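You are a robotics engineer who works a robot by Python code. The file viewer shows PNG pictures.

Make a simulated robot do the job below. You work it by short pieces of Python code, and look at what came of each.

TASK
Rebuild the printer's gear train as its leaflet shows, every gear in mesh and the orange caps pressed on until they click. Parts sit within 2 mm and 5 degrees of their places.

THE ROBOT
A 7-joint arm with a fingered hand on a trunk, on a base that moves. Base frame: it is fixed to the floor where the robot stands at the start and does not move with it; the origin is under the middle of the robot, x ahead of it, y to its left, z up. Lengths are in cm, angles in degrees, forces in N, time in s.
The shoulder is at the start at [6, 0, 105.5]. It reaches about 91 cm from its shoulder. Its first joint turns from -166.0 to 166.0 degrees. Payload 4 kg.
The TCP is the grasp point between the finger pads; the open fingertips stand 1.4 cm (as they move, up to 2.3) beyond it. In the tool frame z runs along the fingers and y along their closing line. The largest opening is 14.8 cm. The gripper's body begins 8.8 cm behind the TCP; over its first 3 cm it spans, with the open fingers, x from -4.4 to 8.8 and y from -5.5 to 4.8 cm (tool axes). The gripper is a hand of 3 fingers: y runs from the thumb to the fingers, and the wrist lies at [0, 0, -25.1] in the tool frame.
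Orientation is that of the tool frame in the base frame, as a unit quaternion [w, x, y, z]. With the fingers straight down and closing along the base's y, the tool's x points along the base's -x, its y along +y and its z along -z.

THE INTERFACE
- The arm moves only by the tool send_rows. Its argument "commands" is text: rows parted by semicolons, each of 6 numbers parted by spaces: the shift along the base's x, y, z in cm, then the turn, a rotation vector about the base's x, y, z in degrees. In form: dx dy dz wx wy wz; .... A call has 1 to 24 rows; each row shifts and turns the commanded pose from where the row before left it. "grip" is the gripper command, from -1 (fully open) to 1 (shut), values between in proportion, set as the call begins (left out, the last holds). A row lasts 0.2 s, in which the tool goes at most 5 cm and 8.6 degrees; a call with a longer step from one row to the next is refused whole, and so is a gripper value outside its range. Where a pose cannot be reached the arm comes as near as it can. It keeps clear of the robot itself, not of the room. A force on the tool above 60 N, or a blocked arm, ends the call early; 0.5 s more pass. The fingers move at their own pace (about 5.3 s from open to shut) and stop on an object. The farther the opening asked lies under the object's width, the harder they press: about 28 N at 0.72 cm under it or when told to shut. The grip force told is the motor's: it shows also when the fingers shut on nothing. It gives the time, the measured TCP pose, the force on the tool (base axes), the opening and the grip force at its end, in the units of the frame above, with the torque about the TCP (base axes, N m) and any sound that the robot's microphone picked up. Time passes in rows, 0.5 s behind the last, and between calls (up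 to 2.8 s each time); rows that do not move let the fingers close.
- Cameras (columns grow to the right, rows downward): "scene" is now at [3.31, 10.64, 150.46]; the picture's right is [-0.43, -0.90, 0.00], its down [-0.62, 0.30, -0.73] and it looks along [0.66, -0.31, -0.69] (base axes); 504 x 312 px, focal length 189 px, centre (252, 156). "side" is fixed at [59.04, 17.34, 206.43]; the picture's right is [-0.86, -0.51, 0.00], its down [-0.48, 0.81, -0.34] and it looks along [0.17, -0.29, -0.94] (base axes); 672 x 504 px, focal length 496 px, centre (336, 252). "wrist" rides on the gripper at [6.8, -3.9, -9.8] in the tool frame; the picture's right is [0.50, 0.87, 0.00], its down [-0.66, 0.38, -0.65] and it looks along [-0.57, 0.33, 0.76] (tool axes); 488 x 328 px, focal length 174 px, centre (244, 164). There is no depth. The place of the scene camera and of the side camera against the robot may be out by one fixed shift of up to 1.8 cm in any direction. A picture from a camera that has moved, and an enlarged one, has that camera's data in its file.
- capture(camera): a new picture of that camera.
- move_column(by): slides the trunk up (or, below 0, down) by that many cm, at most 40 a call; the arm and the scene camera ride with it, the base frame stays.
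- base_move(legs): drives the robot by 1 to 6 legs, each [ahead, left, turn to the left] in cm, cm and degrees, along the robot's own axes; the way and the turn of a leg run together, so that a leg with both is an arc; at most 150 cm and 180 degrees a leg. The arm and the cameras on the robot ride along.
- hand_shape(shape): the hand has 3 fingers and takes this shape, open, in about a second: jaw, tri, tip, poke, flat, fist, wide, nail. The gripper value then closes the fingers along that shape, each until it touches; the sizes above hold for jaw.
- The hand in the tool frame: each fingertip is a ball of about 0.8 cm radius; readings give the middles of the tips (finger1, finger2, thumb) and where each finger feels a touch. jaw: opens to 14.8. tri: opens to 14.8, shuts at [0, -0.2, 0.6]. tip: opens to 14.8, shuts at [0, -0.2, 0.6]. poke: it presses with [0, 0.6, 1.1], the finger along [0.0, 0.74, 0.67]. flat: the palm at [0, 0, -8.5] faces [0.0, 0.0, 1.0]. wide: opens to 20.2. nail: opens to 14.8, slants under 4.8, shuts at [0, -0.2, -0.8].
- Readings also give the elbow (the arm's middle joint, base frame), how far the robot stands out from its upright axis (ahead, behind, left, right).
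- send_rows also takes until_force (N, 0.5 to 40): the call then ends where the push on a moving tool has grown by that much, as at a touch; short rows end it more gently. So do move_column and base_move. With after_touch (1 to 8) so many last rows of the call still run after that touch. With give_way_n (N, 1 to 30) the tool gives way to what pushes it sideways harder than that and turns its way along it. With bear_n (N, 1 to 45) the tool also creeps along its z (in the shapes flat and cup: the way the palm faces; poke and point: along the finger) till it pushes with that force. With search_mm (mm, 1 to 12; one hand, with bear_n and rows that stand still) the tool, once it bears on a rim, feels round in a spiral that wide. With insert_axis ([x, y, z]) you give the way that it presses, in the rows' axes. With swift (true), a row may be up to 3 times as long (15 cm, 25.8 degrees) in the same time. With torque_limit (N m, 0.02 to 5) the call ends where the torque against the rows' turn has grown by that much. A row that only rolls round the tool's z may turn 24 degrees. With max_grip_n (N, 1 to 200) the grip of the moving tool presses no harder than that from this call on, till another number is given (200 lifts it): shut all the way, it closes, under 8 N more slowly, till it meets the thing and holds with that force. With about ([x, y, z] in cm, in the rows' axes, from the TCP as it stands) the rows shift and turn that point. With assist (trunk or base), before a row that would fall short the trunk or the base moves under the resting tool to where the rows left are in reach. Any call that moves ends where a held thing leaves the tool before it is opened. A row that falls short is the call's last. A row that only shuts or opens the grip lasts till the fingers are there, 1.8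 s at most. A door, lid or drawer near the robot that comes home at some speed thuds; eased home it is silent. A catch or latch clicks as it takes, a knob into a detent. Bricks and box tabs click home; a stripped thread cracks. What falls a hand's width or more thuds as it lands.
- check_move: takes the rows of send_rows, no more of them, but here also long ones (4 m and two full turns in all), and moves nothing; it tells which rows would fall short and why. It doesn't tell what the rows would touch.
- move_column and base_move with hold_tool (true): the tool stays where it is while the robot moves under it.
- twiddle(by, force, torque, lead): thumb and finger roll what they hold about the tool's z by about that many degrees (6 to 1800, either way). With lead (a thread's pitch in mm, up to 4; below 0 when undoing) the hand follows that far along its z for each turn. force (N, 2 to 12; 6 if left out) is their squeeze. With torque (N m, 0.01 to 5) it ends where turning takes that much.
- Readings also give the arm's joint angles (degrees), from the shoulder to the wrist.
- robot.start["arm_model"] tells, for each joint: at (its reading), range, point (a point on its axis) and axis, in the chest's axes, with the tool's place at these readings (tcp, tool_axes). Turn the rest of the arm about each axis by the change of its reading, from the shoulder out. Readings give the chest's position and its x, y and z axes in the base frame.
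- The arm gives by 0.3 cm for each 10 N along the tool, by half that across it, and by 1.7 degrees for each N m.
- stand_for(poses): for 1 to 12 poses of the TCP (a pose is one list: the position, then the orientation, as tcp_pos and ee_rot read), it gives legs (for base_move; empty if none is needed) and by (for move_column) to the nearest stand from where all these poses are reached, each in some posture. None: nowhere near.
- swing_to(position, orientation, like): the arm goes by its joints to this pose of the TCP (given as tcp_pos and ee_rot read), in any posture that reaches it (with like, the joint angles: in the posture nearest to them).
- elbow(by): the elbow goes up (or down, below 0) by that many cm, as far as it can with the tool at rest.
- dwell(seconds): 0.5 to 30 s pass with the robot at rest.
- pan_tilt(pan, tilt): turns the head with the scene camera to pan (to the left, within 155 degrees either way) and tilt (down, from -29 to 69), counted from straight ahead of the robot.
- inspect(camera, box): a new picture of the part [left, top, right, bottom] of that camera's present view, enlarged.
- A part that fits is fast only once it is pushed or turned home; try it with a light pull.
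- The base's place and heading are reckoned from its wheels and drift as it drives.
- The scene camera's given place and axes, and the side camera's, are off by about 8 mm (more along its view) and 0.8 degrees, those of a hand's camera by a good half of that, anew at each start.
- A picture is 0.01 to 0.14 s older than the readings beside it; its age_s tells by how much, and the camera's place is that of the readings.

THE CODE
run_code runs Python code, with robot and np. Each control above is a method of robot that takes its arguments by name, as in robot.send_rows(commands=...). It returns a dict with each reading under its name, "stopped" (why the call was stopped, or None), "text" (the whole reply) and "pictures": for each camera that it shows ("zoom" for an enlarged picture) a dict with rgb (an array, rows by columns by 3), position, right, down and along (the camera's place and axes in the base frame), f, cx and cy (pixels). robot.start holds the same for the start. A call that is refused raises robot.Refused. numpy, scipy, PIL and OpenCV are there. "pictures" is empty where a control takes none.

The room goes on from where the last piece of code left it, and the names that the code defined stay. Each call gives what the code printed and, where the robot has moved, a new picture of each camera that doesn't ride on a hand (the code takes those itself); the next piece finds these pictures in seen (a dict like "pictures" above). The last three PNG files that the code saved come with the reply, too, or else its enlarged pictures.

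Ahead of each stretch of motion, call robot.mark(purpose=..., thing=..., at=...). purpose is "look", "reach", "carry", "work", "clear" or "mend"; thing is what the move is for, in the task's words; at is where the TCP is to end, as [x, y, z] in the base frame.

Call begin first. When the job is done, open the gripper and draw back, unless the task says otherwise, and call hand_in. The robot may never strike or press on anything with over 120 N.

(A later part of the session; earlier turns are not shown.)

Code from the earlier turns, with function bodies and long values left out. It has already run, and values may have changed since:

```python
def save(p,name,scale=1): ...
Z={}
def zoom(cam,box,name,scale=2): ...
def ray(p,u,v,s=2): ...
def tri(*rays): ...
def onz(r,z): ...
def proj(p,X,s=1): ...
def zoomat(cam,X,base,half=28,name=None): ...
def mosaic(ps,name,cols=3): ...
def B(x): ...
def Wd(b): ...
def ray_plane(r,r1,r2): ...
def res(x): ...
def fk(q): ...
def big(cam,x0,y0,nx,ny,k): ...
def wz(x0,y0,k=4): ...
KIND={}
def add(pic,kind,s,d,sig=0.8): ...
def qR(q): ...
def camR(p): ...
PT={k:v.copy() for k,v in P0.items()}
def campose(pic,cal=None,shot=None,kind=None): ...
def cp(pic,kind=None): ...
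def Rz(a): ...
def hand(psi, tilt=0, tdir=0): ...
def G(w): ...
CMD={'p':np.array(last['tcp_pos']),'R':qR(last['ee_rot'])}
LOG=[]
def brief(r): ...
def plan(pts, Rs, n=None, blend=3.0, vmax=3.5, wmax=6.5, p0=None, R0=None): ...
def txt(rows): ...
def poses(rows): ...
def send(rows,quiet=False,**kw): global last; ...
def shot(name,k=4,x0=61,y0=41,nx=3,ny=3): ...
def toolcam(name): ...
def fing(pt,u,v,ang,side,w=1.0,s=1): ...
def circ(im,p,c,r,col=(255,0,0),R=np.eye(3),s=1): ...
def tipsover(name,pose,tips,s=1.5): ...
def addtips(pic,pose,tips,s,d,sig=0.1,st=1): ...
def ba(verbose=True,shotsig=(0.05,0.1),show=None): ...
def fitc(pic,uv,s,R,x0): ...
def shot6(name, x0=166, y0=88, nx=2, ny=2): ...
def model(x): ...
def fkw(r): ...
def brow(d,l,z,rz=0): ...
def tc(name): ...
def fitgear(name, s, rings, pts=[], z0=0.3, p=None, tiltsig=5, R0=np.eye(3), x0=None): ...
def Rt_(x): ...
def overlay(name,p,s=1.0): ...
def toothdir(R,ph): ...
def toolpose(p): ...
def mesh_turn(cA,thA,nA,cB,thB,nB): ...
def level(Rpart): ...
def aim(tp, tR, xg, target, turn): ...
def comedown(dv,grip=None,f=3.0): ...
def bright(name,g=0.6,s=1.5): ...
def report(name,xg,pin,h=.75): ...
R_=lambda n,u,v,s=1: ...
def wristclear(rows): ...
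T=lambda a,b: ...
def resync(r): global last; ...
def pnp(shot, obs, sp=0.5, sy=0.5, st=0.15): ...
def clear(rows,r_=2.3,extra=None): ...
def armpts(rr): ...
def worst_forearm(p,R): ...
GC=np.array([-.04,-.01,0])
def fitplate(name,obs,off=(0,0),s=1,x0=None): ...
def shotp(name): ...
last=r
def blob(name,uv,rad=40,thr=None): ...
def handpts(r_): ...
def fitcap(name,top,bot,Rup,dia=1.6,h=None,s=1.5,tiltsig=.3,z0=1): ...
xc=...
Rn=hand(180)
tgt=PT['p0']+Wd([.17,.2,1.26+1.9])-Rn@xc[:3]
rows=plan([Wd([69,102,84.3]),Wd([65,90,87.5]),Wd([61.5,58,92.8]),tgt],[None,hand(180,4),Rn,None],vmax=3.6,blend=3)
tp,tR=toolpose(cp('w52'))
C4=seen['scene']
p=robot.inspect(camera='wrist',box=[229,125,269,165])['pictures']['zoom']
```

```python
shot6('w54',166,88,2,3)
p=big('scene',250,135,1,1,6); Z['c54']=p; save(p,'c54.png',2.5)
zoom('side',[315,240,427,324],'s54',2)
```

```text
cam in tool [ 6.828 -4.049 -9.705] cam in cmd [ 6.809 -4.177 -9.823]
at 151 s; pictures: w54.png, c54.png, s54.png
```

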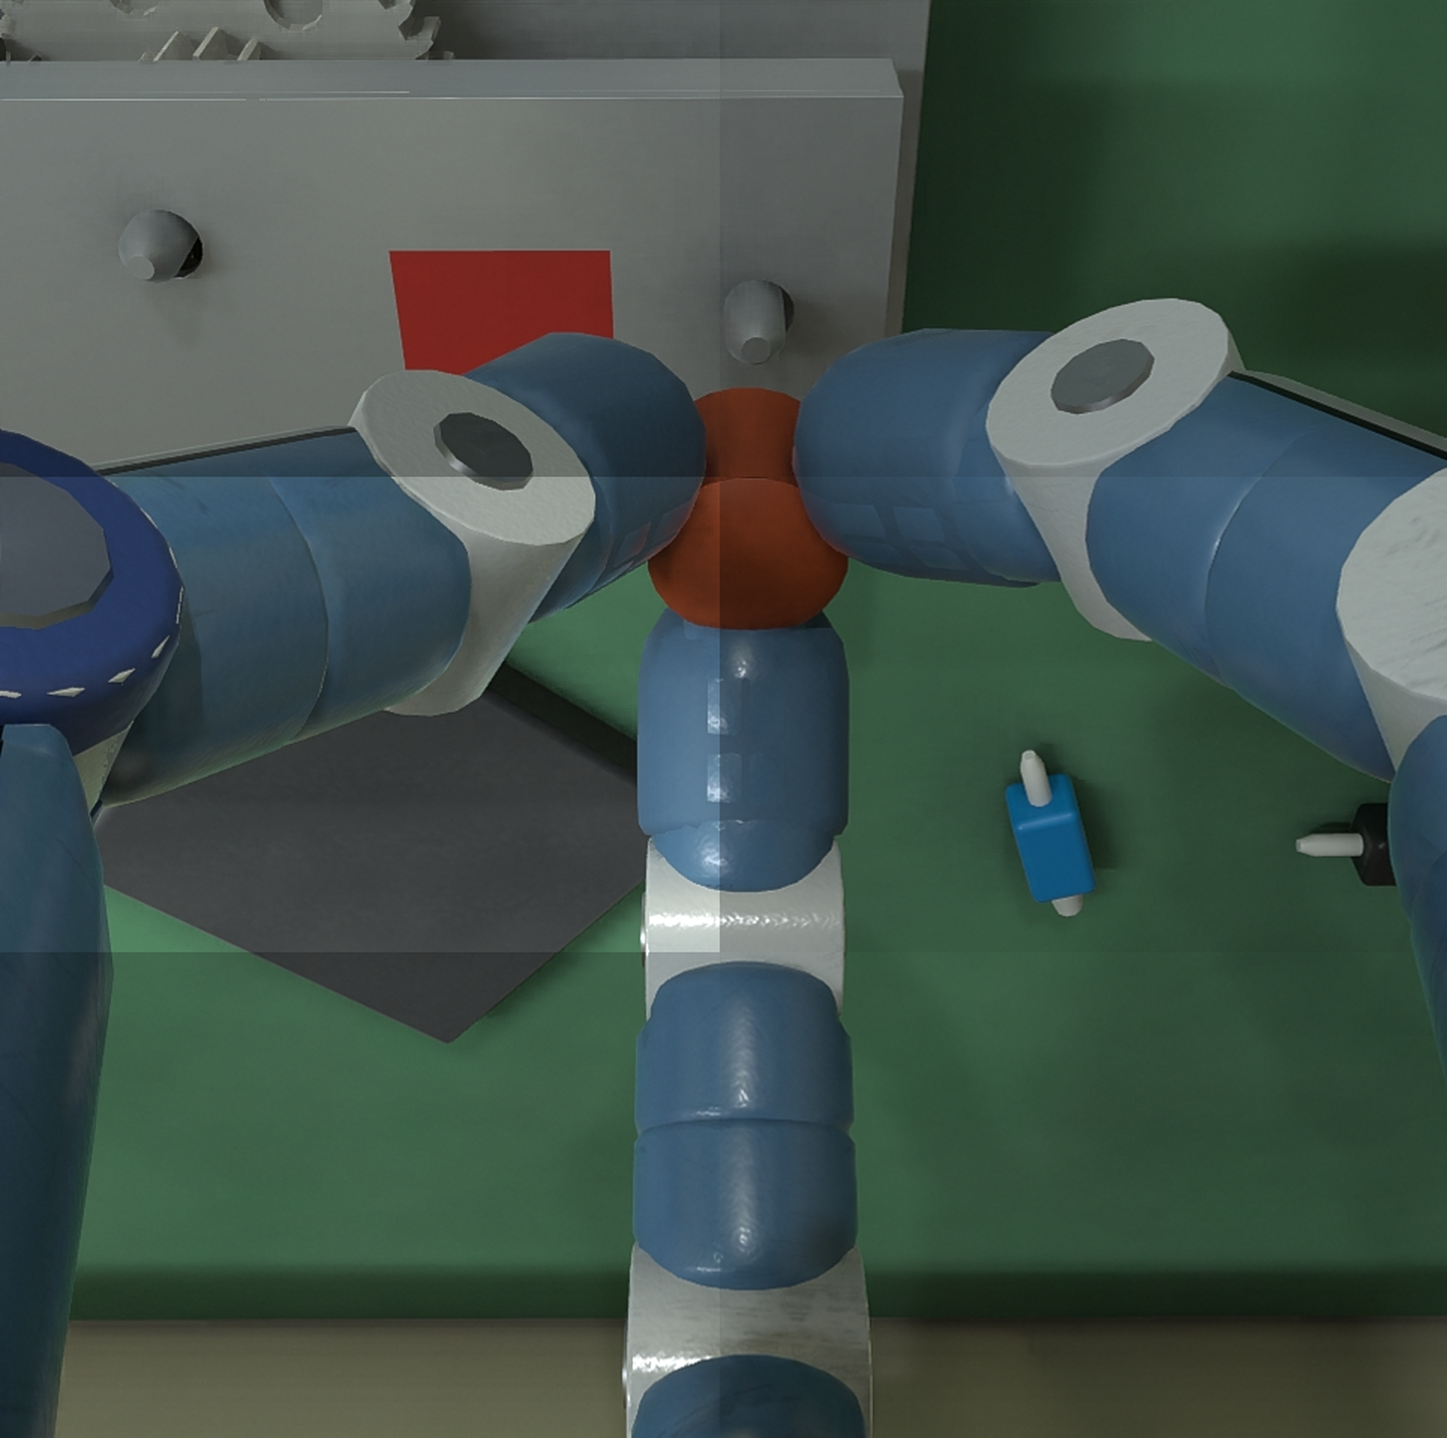

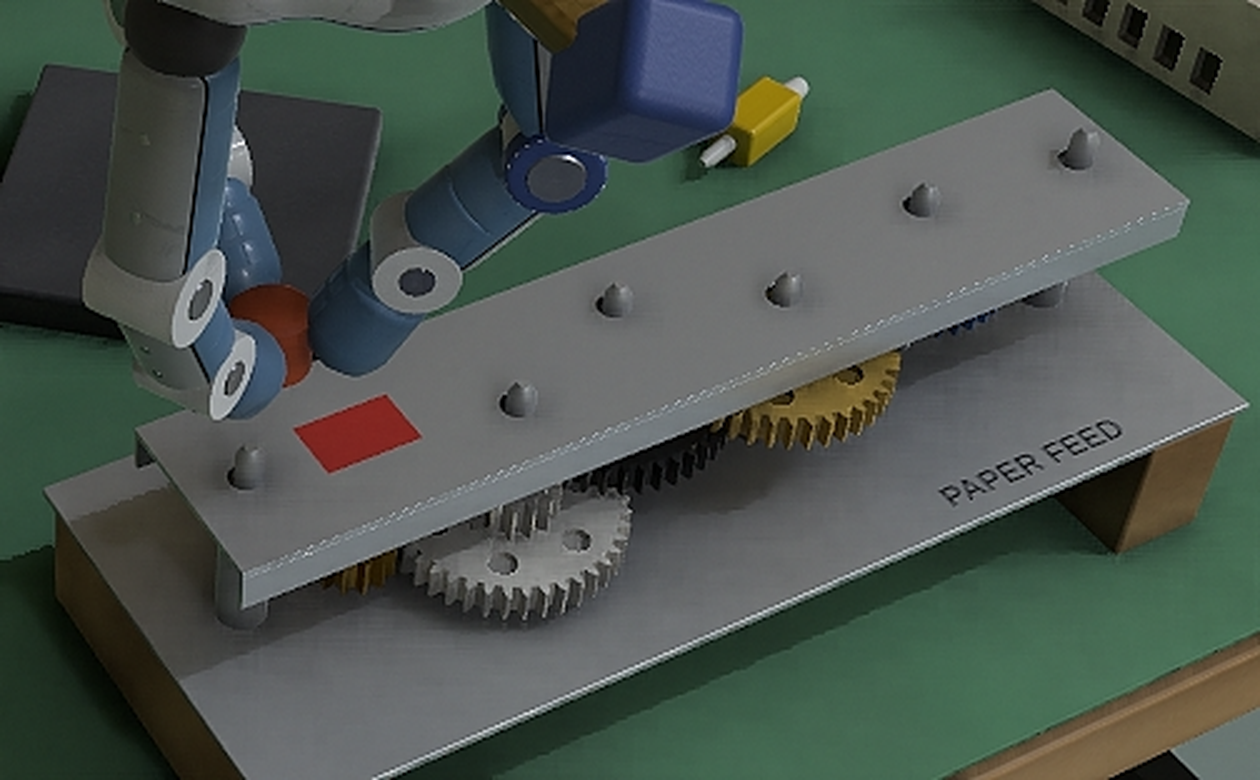

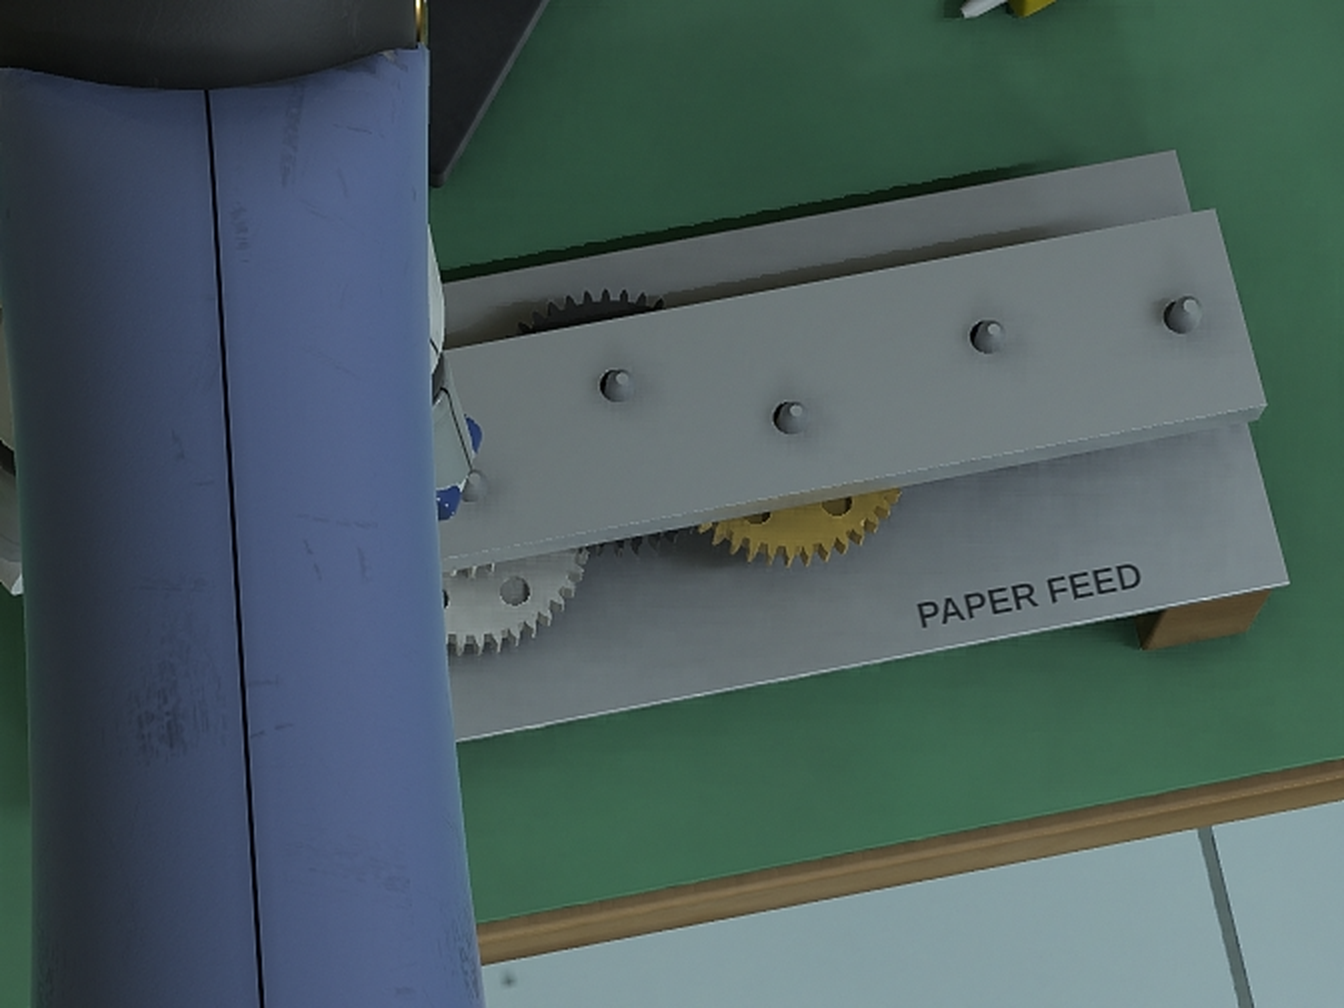

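```python
dv=CMD['R']@np.array([0.025,0.14,0])
robot.mark(purpose='carry',thing='orange cap',at=list(CMD['p']+dv+np.array([0,0,-3.0])))
rows=[[dv[0]*a,dv[1]*a,z,0,0,0] for a,z in ((.3,-.25),(.4,-.45),(.3,-.45),(0,-.4),(0,-.3),(0,-.2))]+[[0,0,-.1,0,0,0]]*10
r=send(rows,until_force=2.0); print(B(r['tcp_pos']))
shot6('w55',166,88,2,2)
p=big('scene',250,135,1,1,6); Z['c55']=p; save(p,'c55.png',2.5)
```

```text
t 154.5 tcpB [61.17 49.16 89.53] cmdB [60.96 49.17 89.41] rot err [-0.04  0.23 -0.03] F [ 0.5  0.2 -0.9] T [-0.01 -0.03  0.01] w 1.27 ff 7.2 stopped None
    fingertips: [[1.1, 0.68, 0.59], [-1.26, 0.79, 0.49], [0.0, -1.39, 0.5]] | touch: [[0.6, 0.39, 0.54], [-0.89, 0.47, 0.49], [-0.11, -0.72, 0.64]] | joint angles: [-53.8, -12.4, -64.7, 109.1, -11.5, 76.7, -68.3] | joints allow a turn about the tool's z of: [250.0, -150.0] | trunk travel left (down, up): [-28.9, 30.1] elbowB [ 29.2  54.5 118.6]
[61.175 49.156 89.53 ]
cam in tool [ 6.846 -4.202 -9.738] cam in cmd [ 6.621 -4.076 -9.893]
at 155 s; pictures: scene, side, w55.png, c55.png
```

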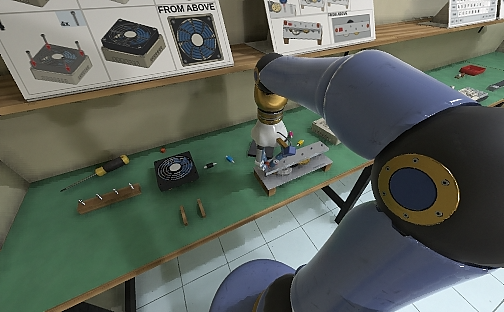

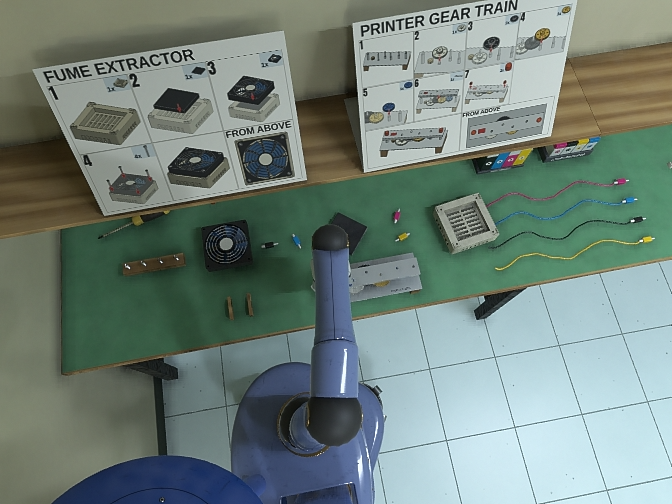

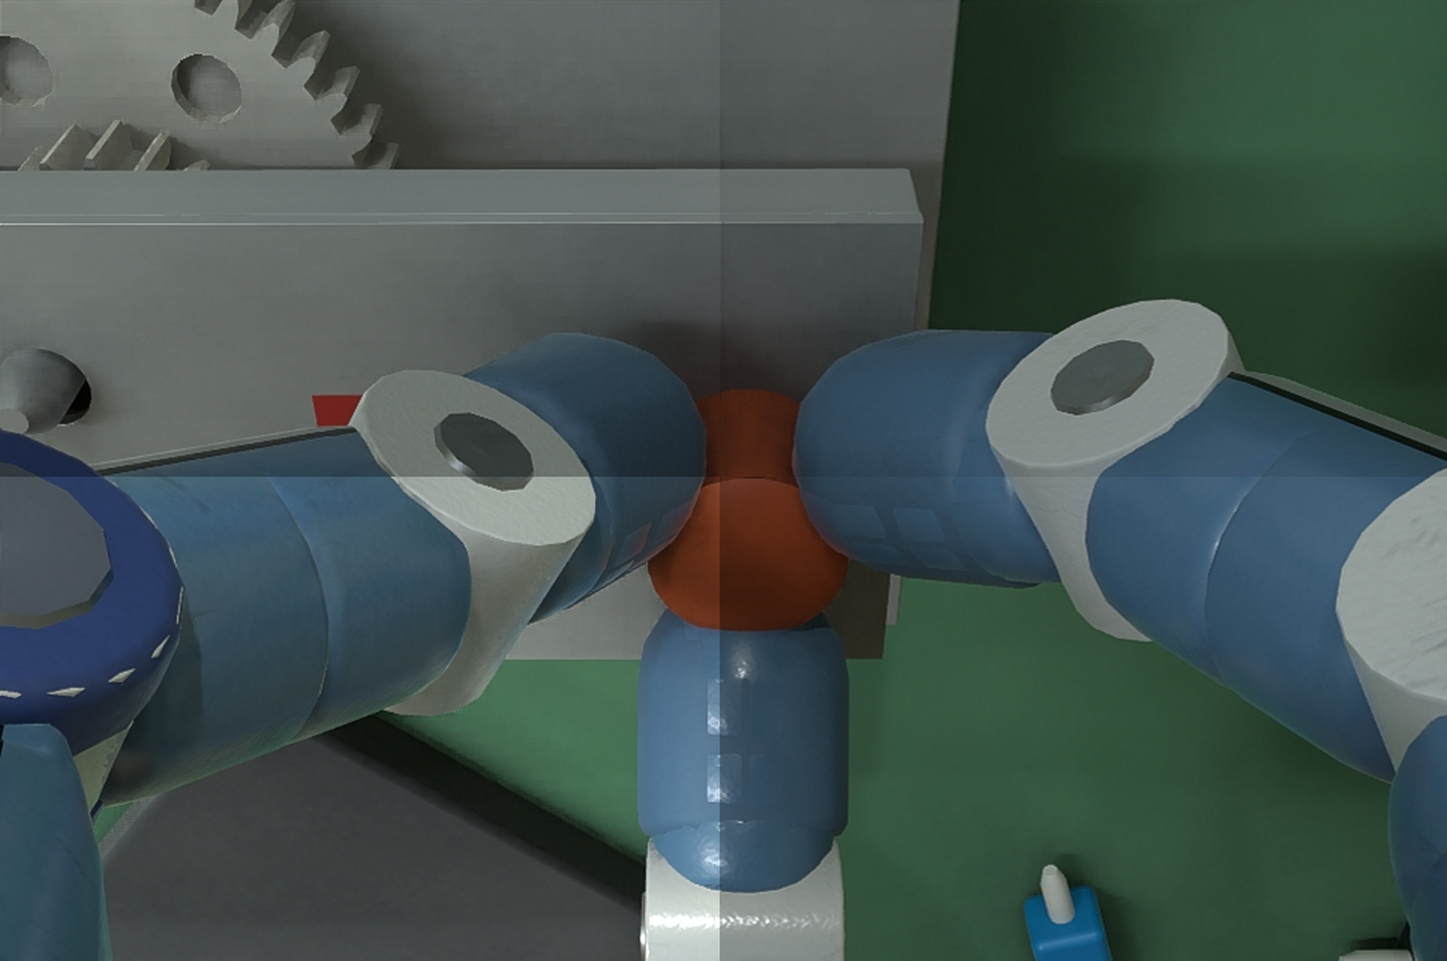

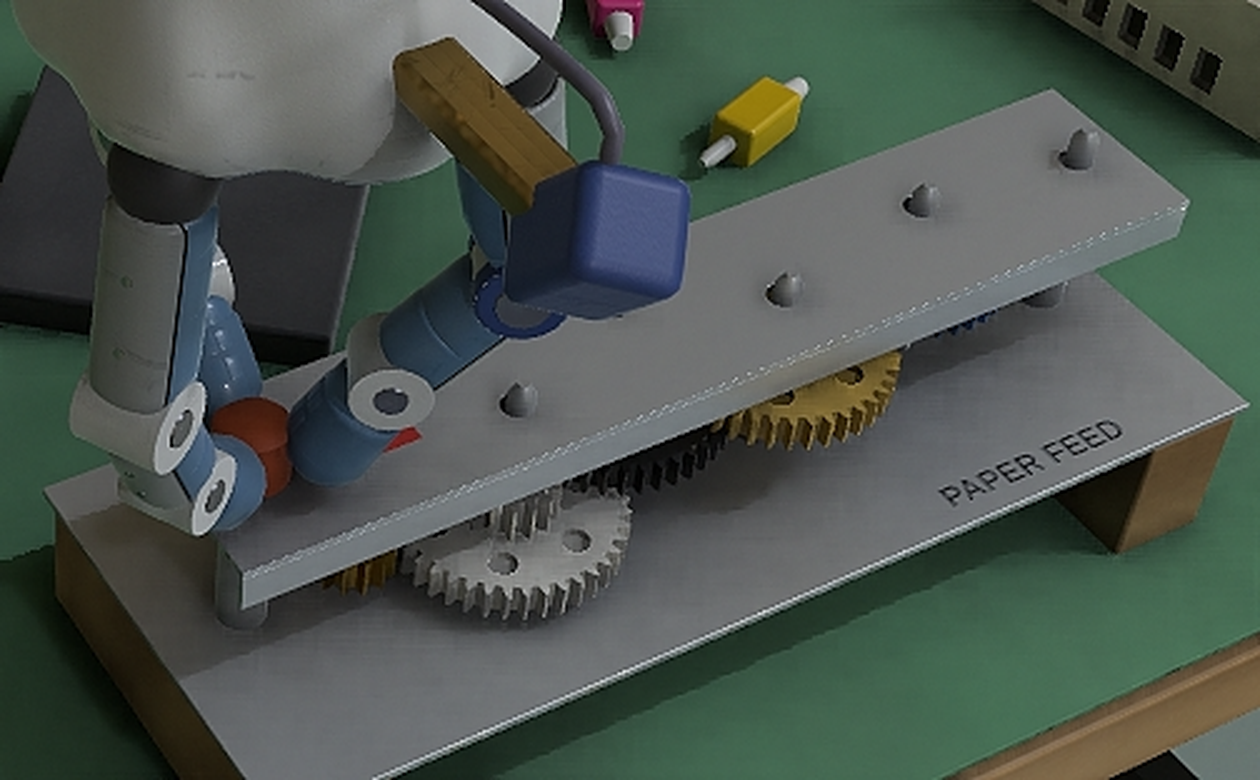

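```python
print([l for l in last['text'].split('\n') if 'sound' in l or 'click' in l or 'heard' in l], list(last.keys()))
robot.mark(purpose='work',thing='orange cap',at=list(CMD['p']+np.array([0,0,-.5])))
r=send([[0,0,-.07,0,0,0]]*10,until_force=8.0); print(r['text'])
shot6('w56',166,88,2,2)
p=big('scene',250,135,1,1,6); Z['c56']=p; save(p,'c56.png',2.5)
```

```text
[] ['stopped', 'text', 't', 'tcp_pos', 'ee_rot', 'contact_force', 'torque', 'grip_width', 'finger_force', 'shape', 'fingertips', 'touch', 'joint angles', 'elbow', "joints allow a turn about the tool's z of", 'trunk travel left (down, up)', 'robot x, y, heading', 'stands out', 'chest position', 'chest axes', 'head pan, tilt', 'pictures']
t 157.3 tcpB [61.05 49.04 89.18] cmdB [60.96 49.17 88.71] rot err [ 0.11  0.02 -0.03] F [0.5 0.1 2.6] T [ 0.05 -0.    0.  ] w 1.32 ff 7.2 stopped stopped in row 10: the force on the tool changed by as much as was asked; the commanded pose now lies on the row's line, as far along as the tool got
    fingertips: [[1.1, 0.68, 0.59], [-1.26, 0.79, 0.49], [-0.03, -1.27, 0.47]] | touch: [[0.6, 0.54, 0.56], [-0.86, 0.6, 0.33], [-0.13, -0.71, 0.4]] | joint angles: [-53.6, -12.4, -64.7, 109.7, -11.5, 76.1, -68.4] | joints allow a turn about the tool's z of: [250.0, -150.0] | trunk travel left (down, up): [-28.9, 30.1] | stopped in row 10: the force on the tool changed by as much as was asked; the commanded pose now lies on the row's line, as far along as the tool got elbowB [ 29.2  54.5 118.6]
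t: 157.3
tcp_pos: [77.25, -12.83, 89.18]
ee_rot: [0.0, 0.631, 0.776, 0.001]
contact_force: [0.4, -0.3, 2.6]
torque: [0.03, -0.04, 0.0]
grip_width: 1.32
finger_force: 7.2
shape: jaw
fingertips: [[1.1, 0.68, 0.59], [-1.26, 0.79, 0.49], [-0.03, -1.27, 0.47]]
touch: [[0.6, 0.54, 0.56], [-0.86, 0.6, 0.33], [-0.13, -0.71, 0.4]]
joint angles: [-53.6, -12.4, -64.7, 109.7, -11.5, 76.1, -68.4]
elbow: [60.12, 14.58, 118.57]
joints allow a turn about the tool's z of: [250.0, -150.0]
trunk travel left (down, up): [-28.9, 30.1]
robot x, y, heading: [61.58, 23.3, -49.0]
stands out: [42.9, 34.3, 30.6, 31.9]
chest position: [61.5, 22.83, 85.42]
chest axes: [[0.6575, -0.7534, 0.0001], [0.7534, 0.6575, 0.0], [0.0, 0.0001, 1.0]]
head pan, tilt: [-25.5, 43.4]
stopped in row 10: the force on the tool changed by as much as was asked; the commanded pose now lies on the row's line, as far along as the tool got
cam in tool [ 6.95  -4.066 -9.798] cam in cmd [ 6.94  -4.077 -9.8  ]
at 157 s; pictures: scene, side, w56.png, c56.png
```

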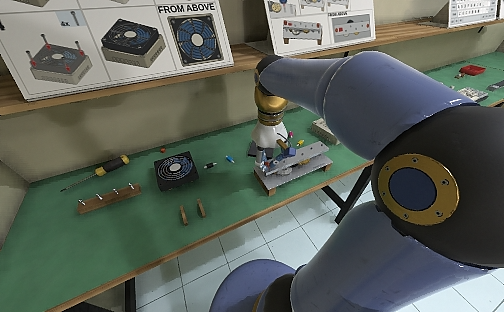

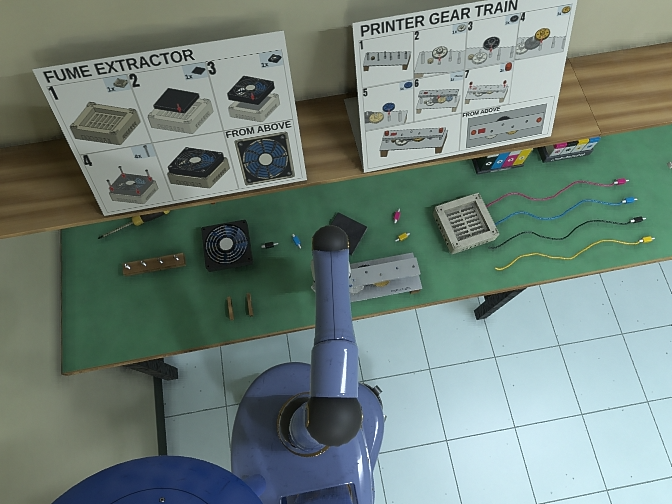

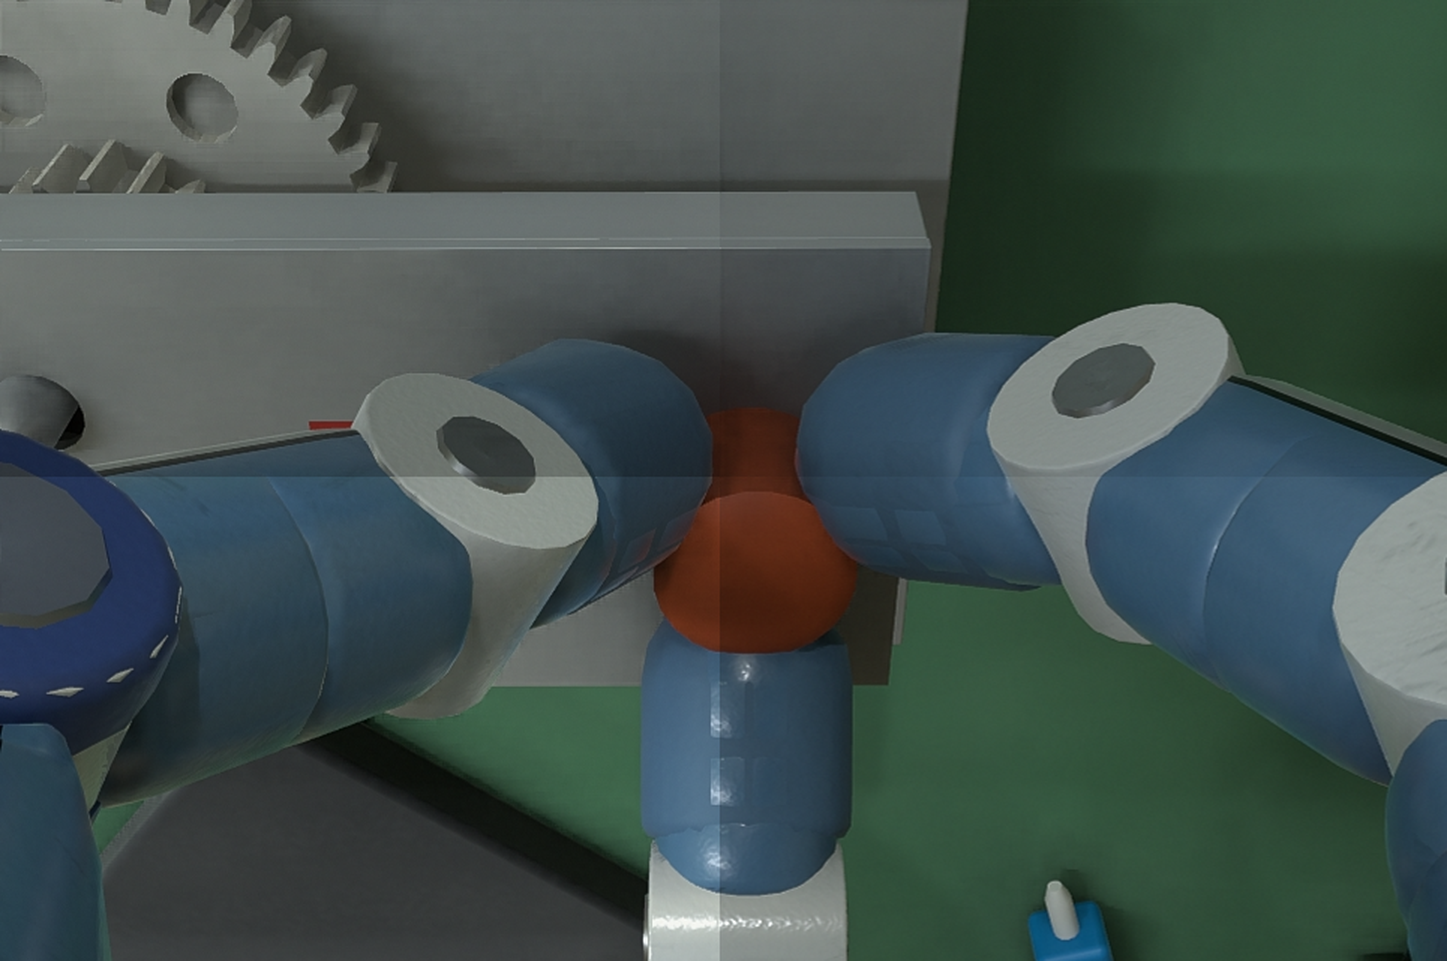

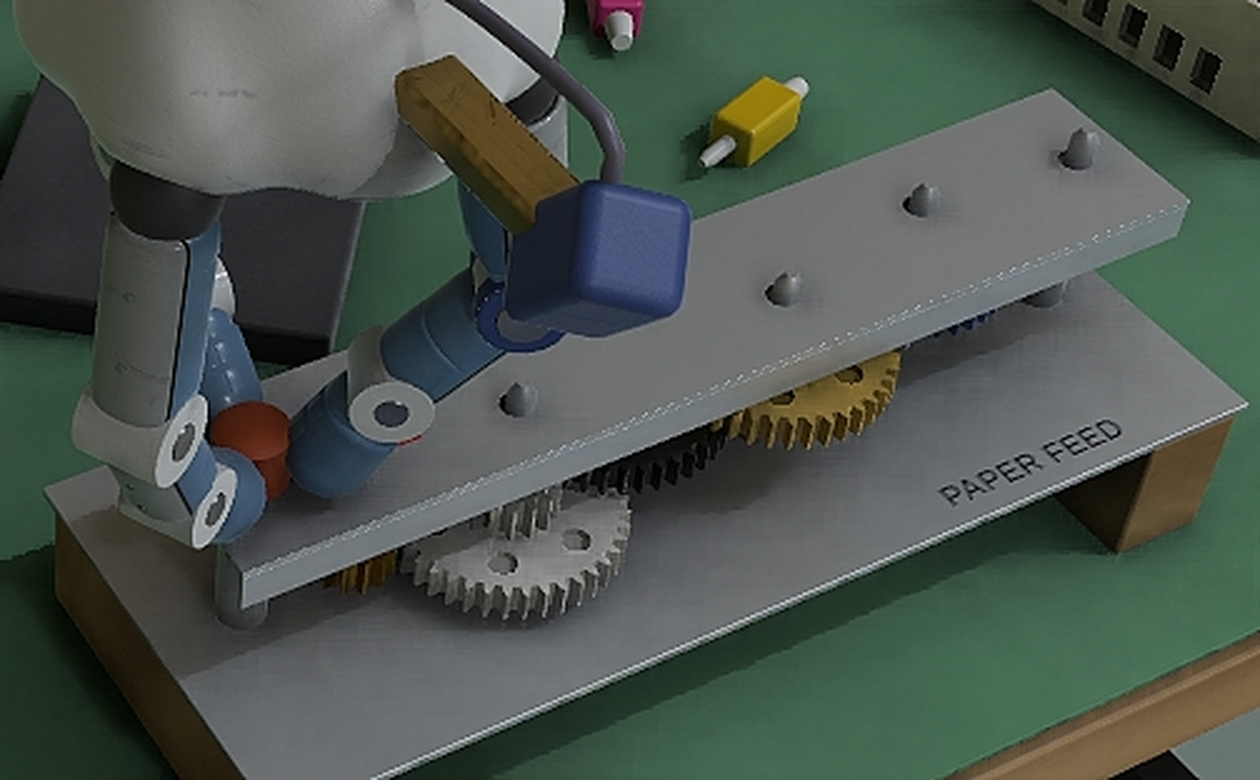

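```python
print({k:B(v).round(2).tolist() for k,v in PT.items()})
from PIL import Image
def crop(name,box,k,g=1.6,out=None):
    a=np.asarray(Z[name]['rgb']).astype(float); a=(255*(a/255)**(1/g)).astype(np.uint8)
    im=Image.fromarray(a).crop(box); im=im.resize((im.width*k,im.height*k),Image.BICUBIC); im.save(out or name+'_c.png')
crop('w56',(400,240,640,480),5)
crop('c56',(50,130,170,250),8)
crop('c54',(50,130,170,250),8)
```

```text
{'cap1': [74.29, 104.13, 81.3], 'yellow': [70.2, 90.54, 81.73], 'h0': [60.05, 109.33, 81.24], 'h1': [58.66, 103.54, 81.24], 'h2': [59.82, 99.96, 81.24], 'h3': [58.1, 96.76, 81.24], 'h4': [58.56, 92.27, 81.24], 'h5': [57.79, 88.25, 81.24], 'black': [60.36, 60.18, 81.84], 'p0': [61.06, 48.87, 88.76], 'pin': [61.04, 46.28, 85.16], 'p1': [60.29, 42.98, 88.5], 'p2': [61.82, 39.55, 88.5], 'p3': [60.44, 36.17, 88.49], 'p4': [61.39, 31.79, 88.5], 'p5': [61.05, 27.74, 88.76], 'c0': [66.0, 50.93, 83.97], 'c1': [56.11, 50.93, 83.99], 'c2': [56.08, 26.11, 83.97], 'c3': [65.95, 26.07, 83.97], 'white': [58.21, 9.59, 81.85], 'blue': [88.59, 17.45, 81.73], 'fan': [77.6, 73.44, 84.06], 'cap2': [92.43, 76.23, 81.31], 'white2': [59.42, 2.22, 81.85], 'k0': [67.54, 3.87, 84.2], 'k1': [66.05, 14.16, 84.17], 'k2': [76.44, 15.69, 84.11], 'k3': [77.9, 5.36, 84.17], 'fa': [76.31, 35.8, 81.28], 'fb': [75.07, 48.43, 81.36], 'tP': [57.13, 33.93, 83.97], 'q0': [62.36, 110.4, 81.24], 'q1': [57.99, 110.85, 81.24], 'q2': [55.47, 87.15, 81.24], 'q3': [59.83, 86.72, 81.24], 'r0': [60.58, 107.77, 81.24], 'r1': [59.21, 107.94, 81.24], 'r2': [58.97, 105.73, 81.24], 'r3': [60.35, 105.6, 81.24]}
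at 157 s; pictures: w56_c.png, c56_c.png, c54_c.png
```

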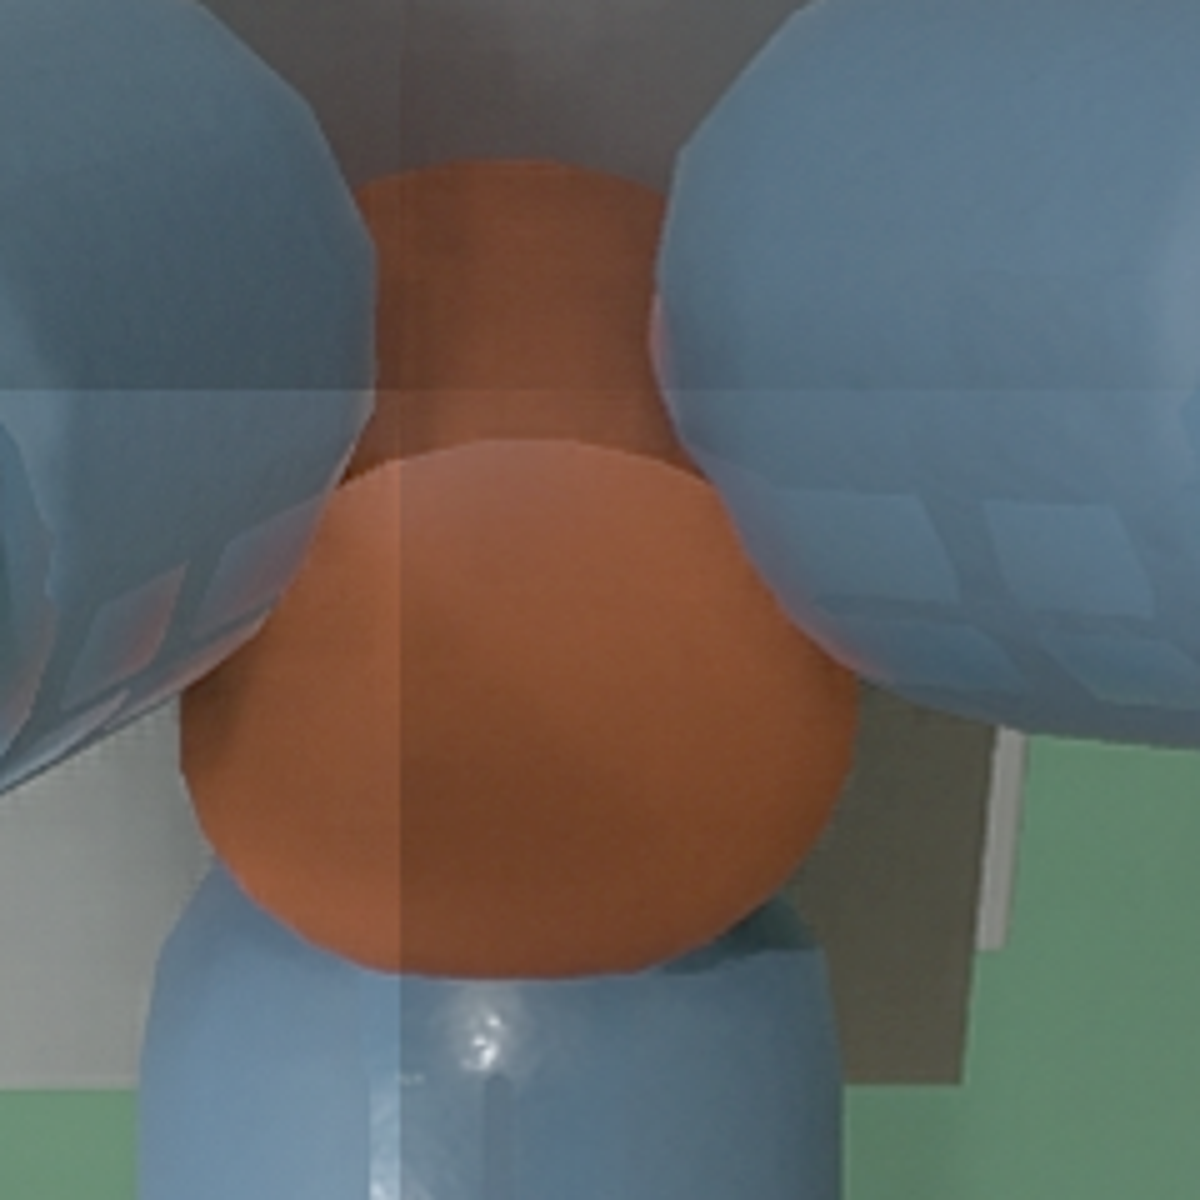

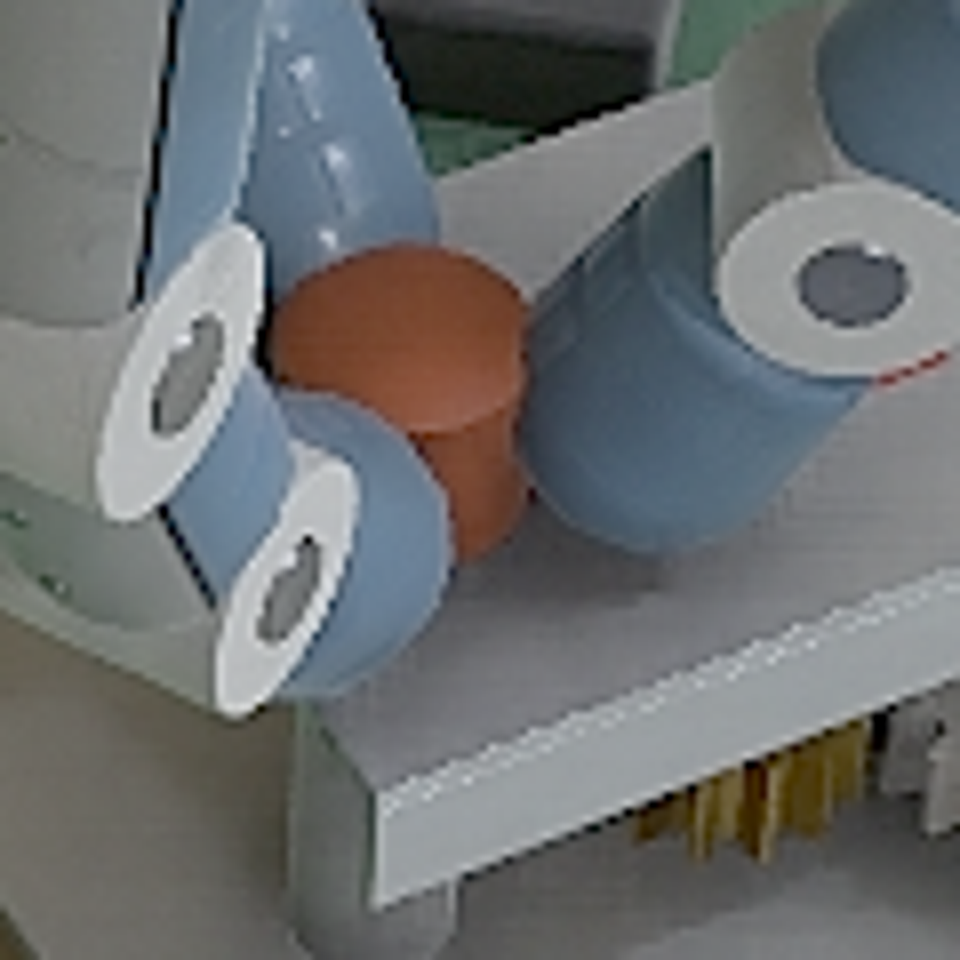

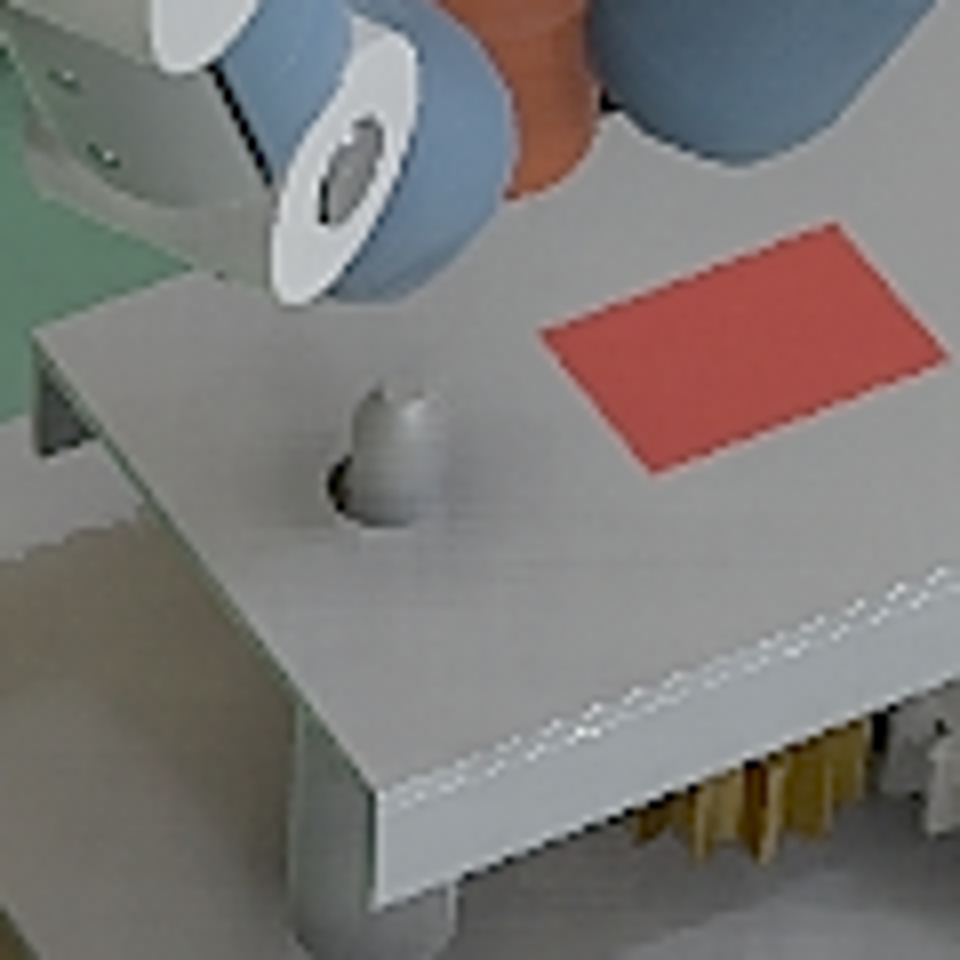

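```python
cv=lambda l,x0=400,y0=240,k=5:[((x0+u/k)*1.5,(y0+v/k)*1.5) for u,v in l]
x=fitcap('w56',cv([(345,485),(400,460),(520,438),(620,450),(705,478),(858,710),(850,780),(800,865),(720,935),(620,972),(510,981),(400,972),(300,935),(225,865),(183,770),(180,710)]),cv([(370,183),(440,165),(510,159),(590,167),(660,190)]),np.eye(3),h=1.26,tiltsig=3)
off=np.array([-.15,.2,0])-np.array(GC)
dv=CMD['R']@off
robot.mark(purpose='reach',thing='orange cap',at=list(CMD['p']+dv+np.array([0,0,1.7])))
r=send([[0,0,.03,0,0,0],[0,0,0.02,0,0,0],[0,0,.05,0,0,0],[dv[0]*.3,dv[1]*.3,.4,0,0,0],[dv[0]*.4,dv[1]*.4,.7,0,0,0],[dv[0]*.3,dv[1]*.3,.5,0,0,0]],grip=G(2.6))
shot6('w57',166,88,2,2)
p=big('scene',250,135,1,1,6); Z['c57']=p; crop('c57',(50,130,170,250),8)
```

```text
cap top in tool [-0.146  0.22   0.109] tilt [ 0.5 -0.7] h 1.258 rms 0.94 sd [0.01 0.01 0.02 0.48 0.35 0.  ]
t 159.7 tcpB [61.19 49.06 90.81] cmdB [61.25 49.16 90.88] rot err [-0.02  0.11 -0.03] F [-0.2  0.4 -0.8] T [0.01 0.02 0.02] w 2.74 ff 0.0 stopped None
    fingertips: [[1.79, 1.13, 0.61], [-1.82, 1.03, 0.62], [0.01, -2.01, 0.6]] | joint angles: [-53.4, -12.4, -63.8, 106.8, -11.4, 79.1, -68.3] | joints allow a turn about the tool's z of: [250.0, -150.0] | trunk travel left (down, up): [-28.9, 30.1] | heard: snap elbowB [ 29.1  54.5 118.6]
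cam in tool [ 7.024 -3.894 -9.794] cam in cmd [ 7.011 -3.999 -9.74 ]
at 160 s; pictures: scene, side, w57.png, c57_c.png
```

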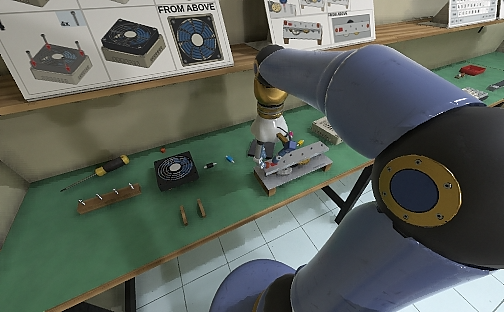

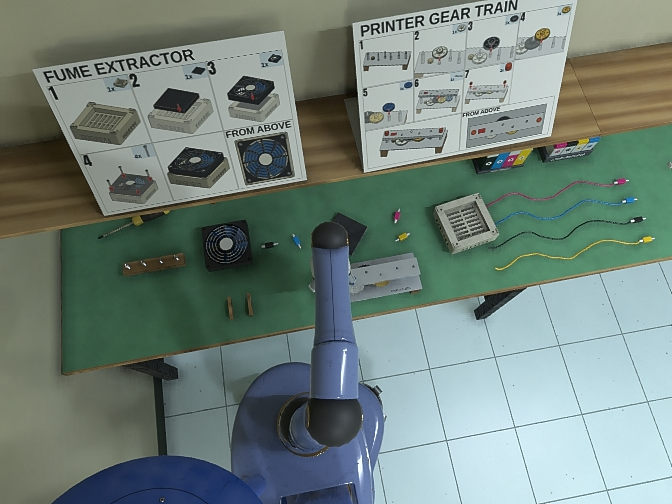

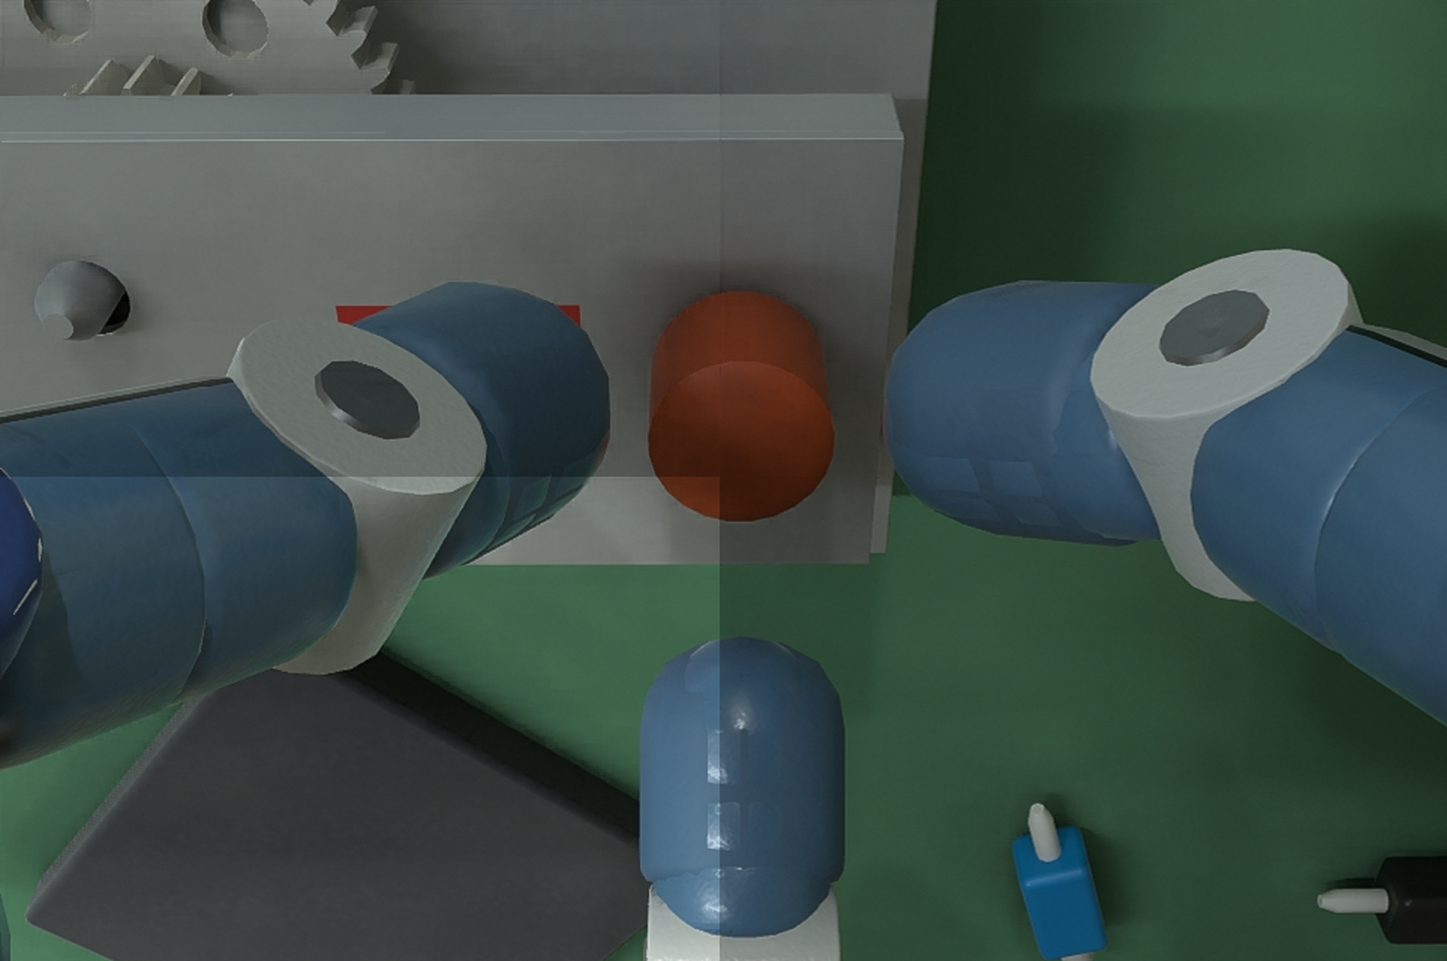

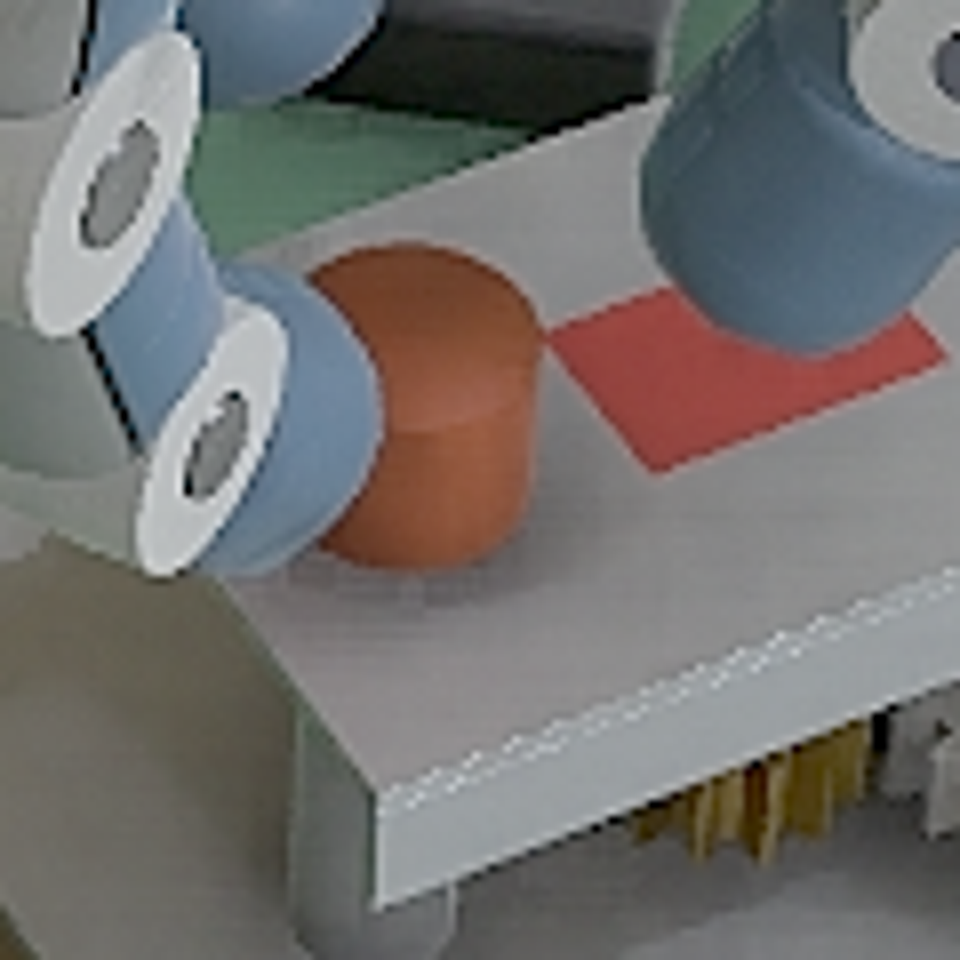

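```python
print(r['text']); print(r.get('heard'))
print([ (l[2]['t'],l[2]['heard']) for l in LOG if 'heard' in l[2]])
crop('w57',(400,160,640,400),5)
shot6('w58',6,35,4,3)
```

```text
t: 159.7
tcp_pos: [77.36, -12.92, 90.81]
ee_rot: [-0.001, 0.631, 0.776, 0.0]
contact_force: [0.2, 0.4, -0.8]
torque: [0.02, 0.01, 0.02]
grip_width: 2.74
finger_force: 0.0
shape: jaw
fingertips: [[1.79, 1.13, 0.61], [-1.82, 1.03, 0.62], [0.01, -2.01, 0.6]]
joint angles: [-53.4, -12.4, -63.8, 106.8, -11.4, 79.1, -68.3]
elbow: [60.03, 14.69, 118.64]
joints allow a turn about the tool's z of: [250.0, -150.0]
trunk travel left (down, up): [-28.9, 30.1]
robot x, y, heading: [61.58, 23.31, -49.0]
stands out: [43.5, 34.3, 30.6, 31.9]
chest position: [61.51, 22.83, 85.43]
chest axes: [[0.6575, -0.7534, -0.0001], [0.7534, 0.6575, -0.0001], [0.0001, 0.0, 1.0]]
head pan, tilt: [-25.5, 43.4]
heard: snap
snap
[(159.7, 'snap')]
cam in tool [ 7.024 -3.894 -9.794] cam in cmd [ 7.011 -3.999 -9.74 ]
at 160 s; pictures: w57_c.png, w58.png
```

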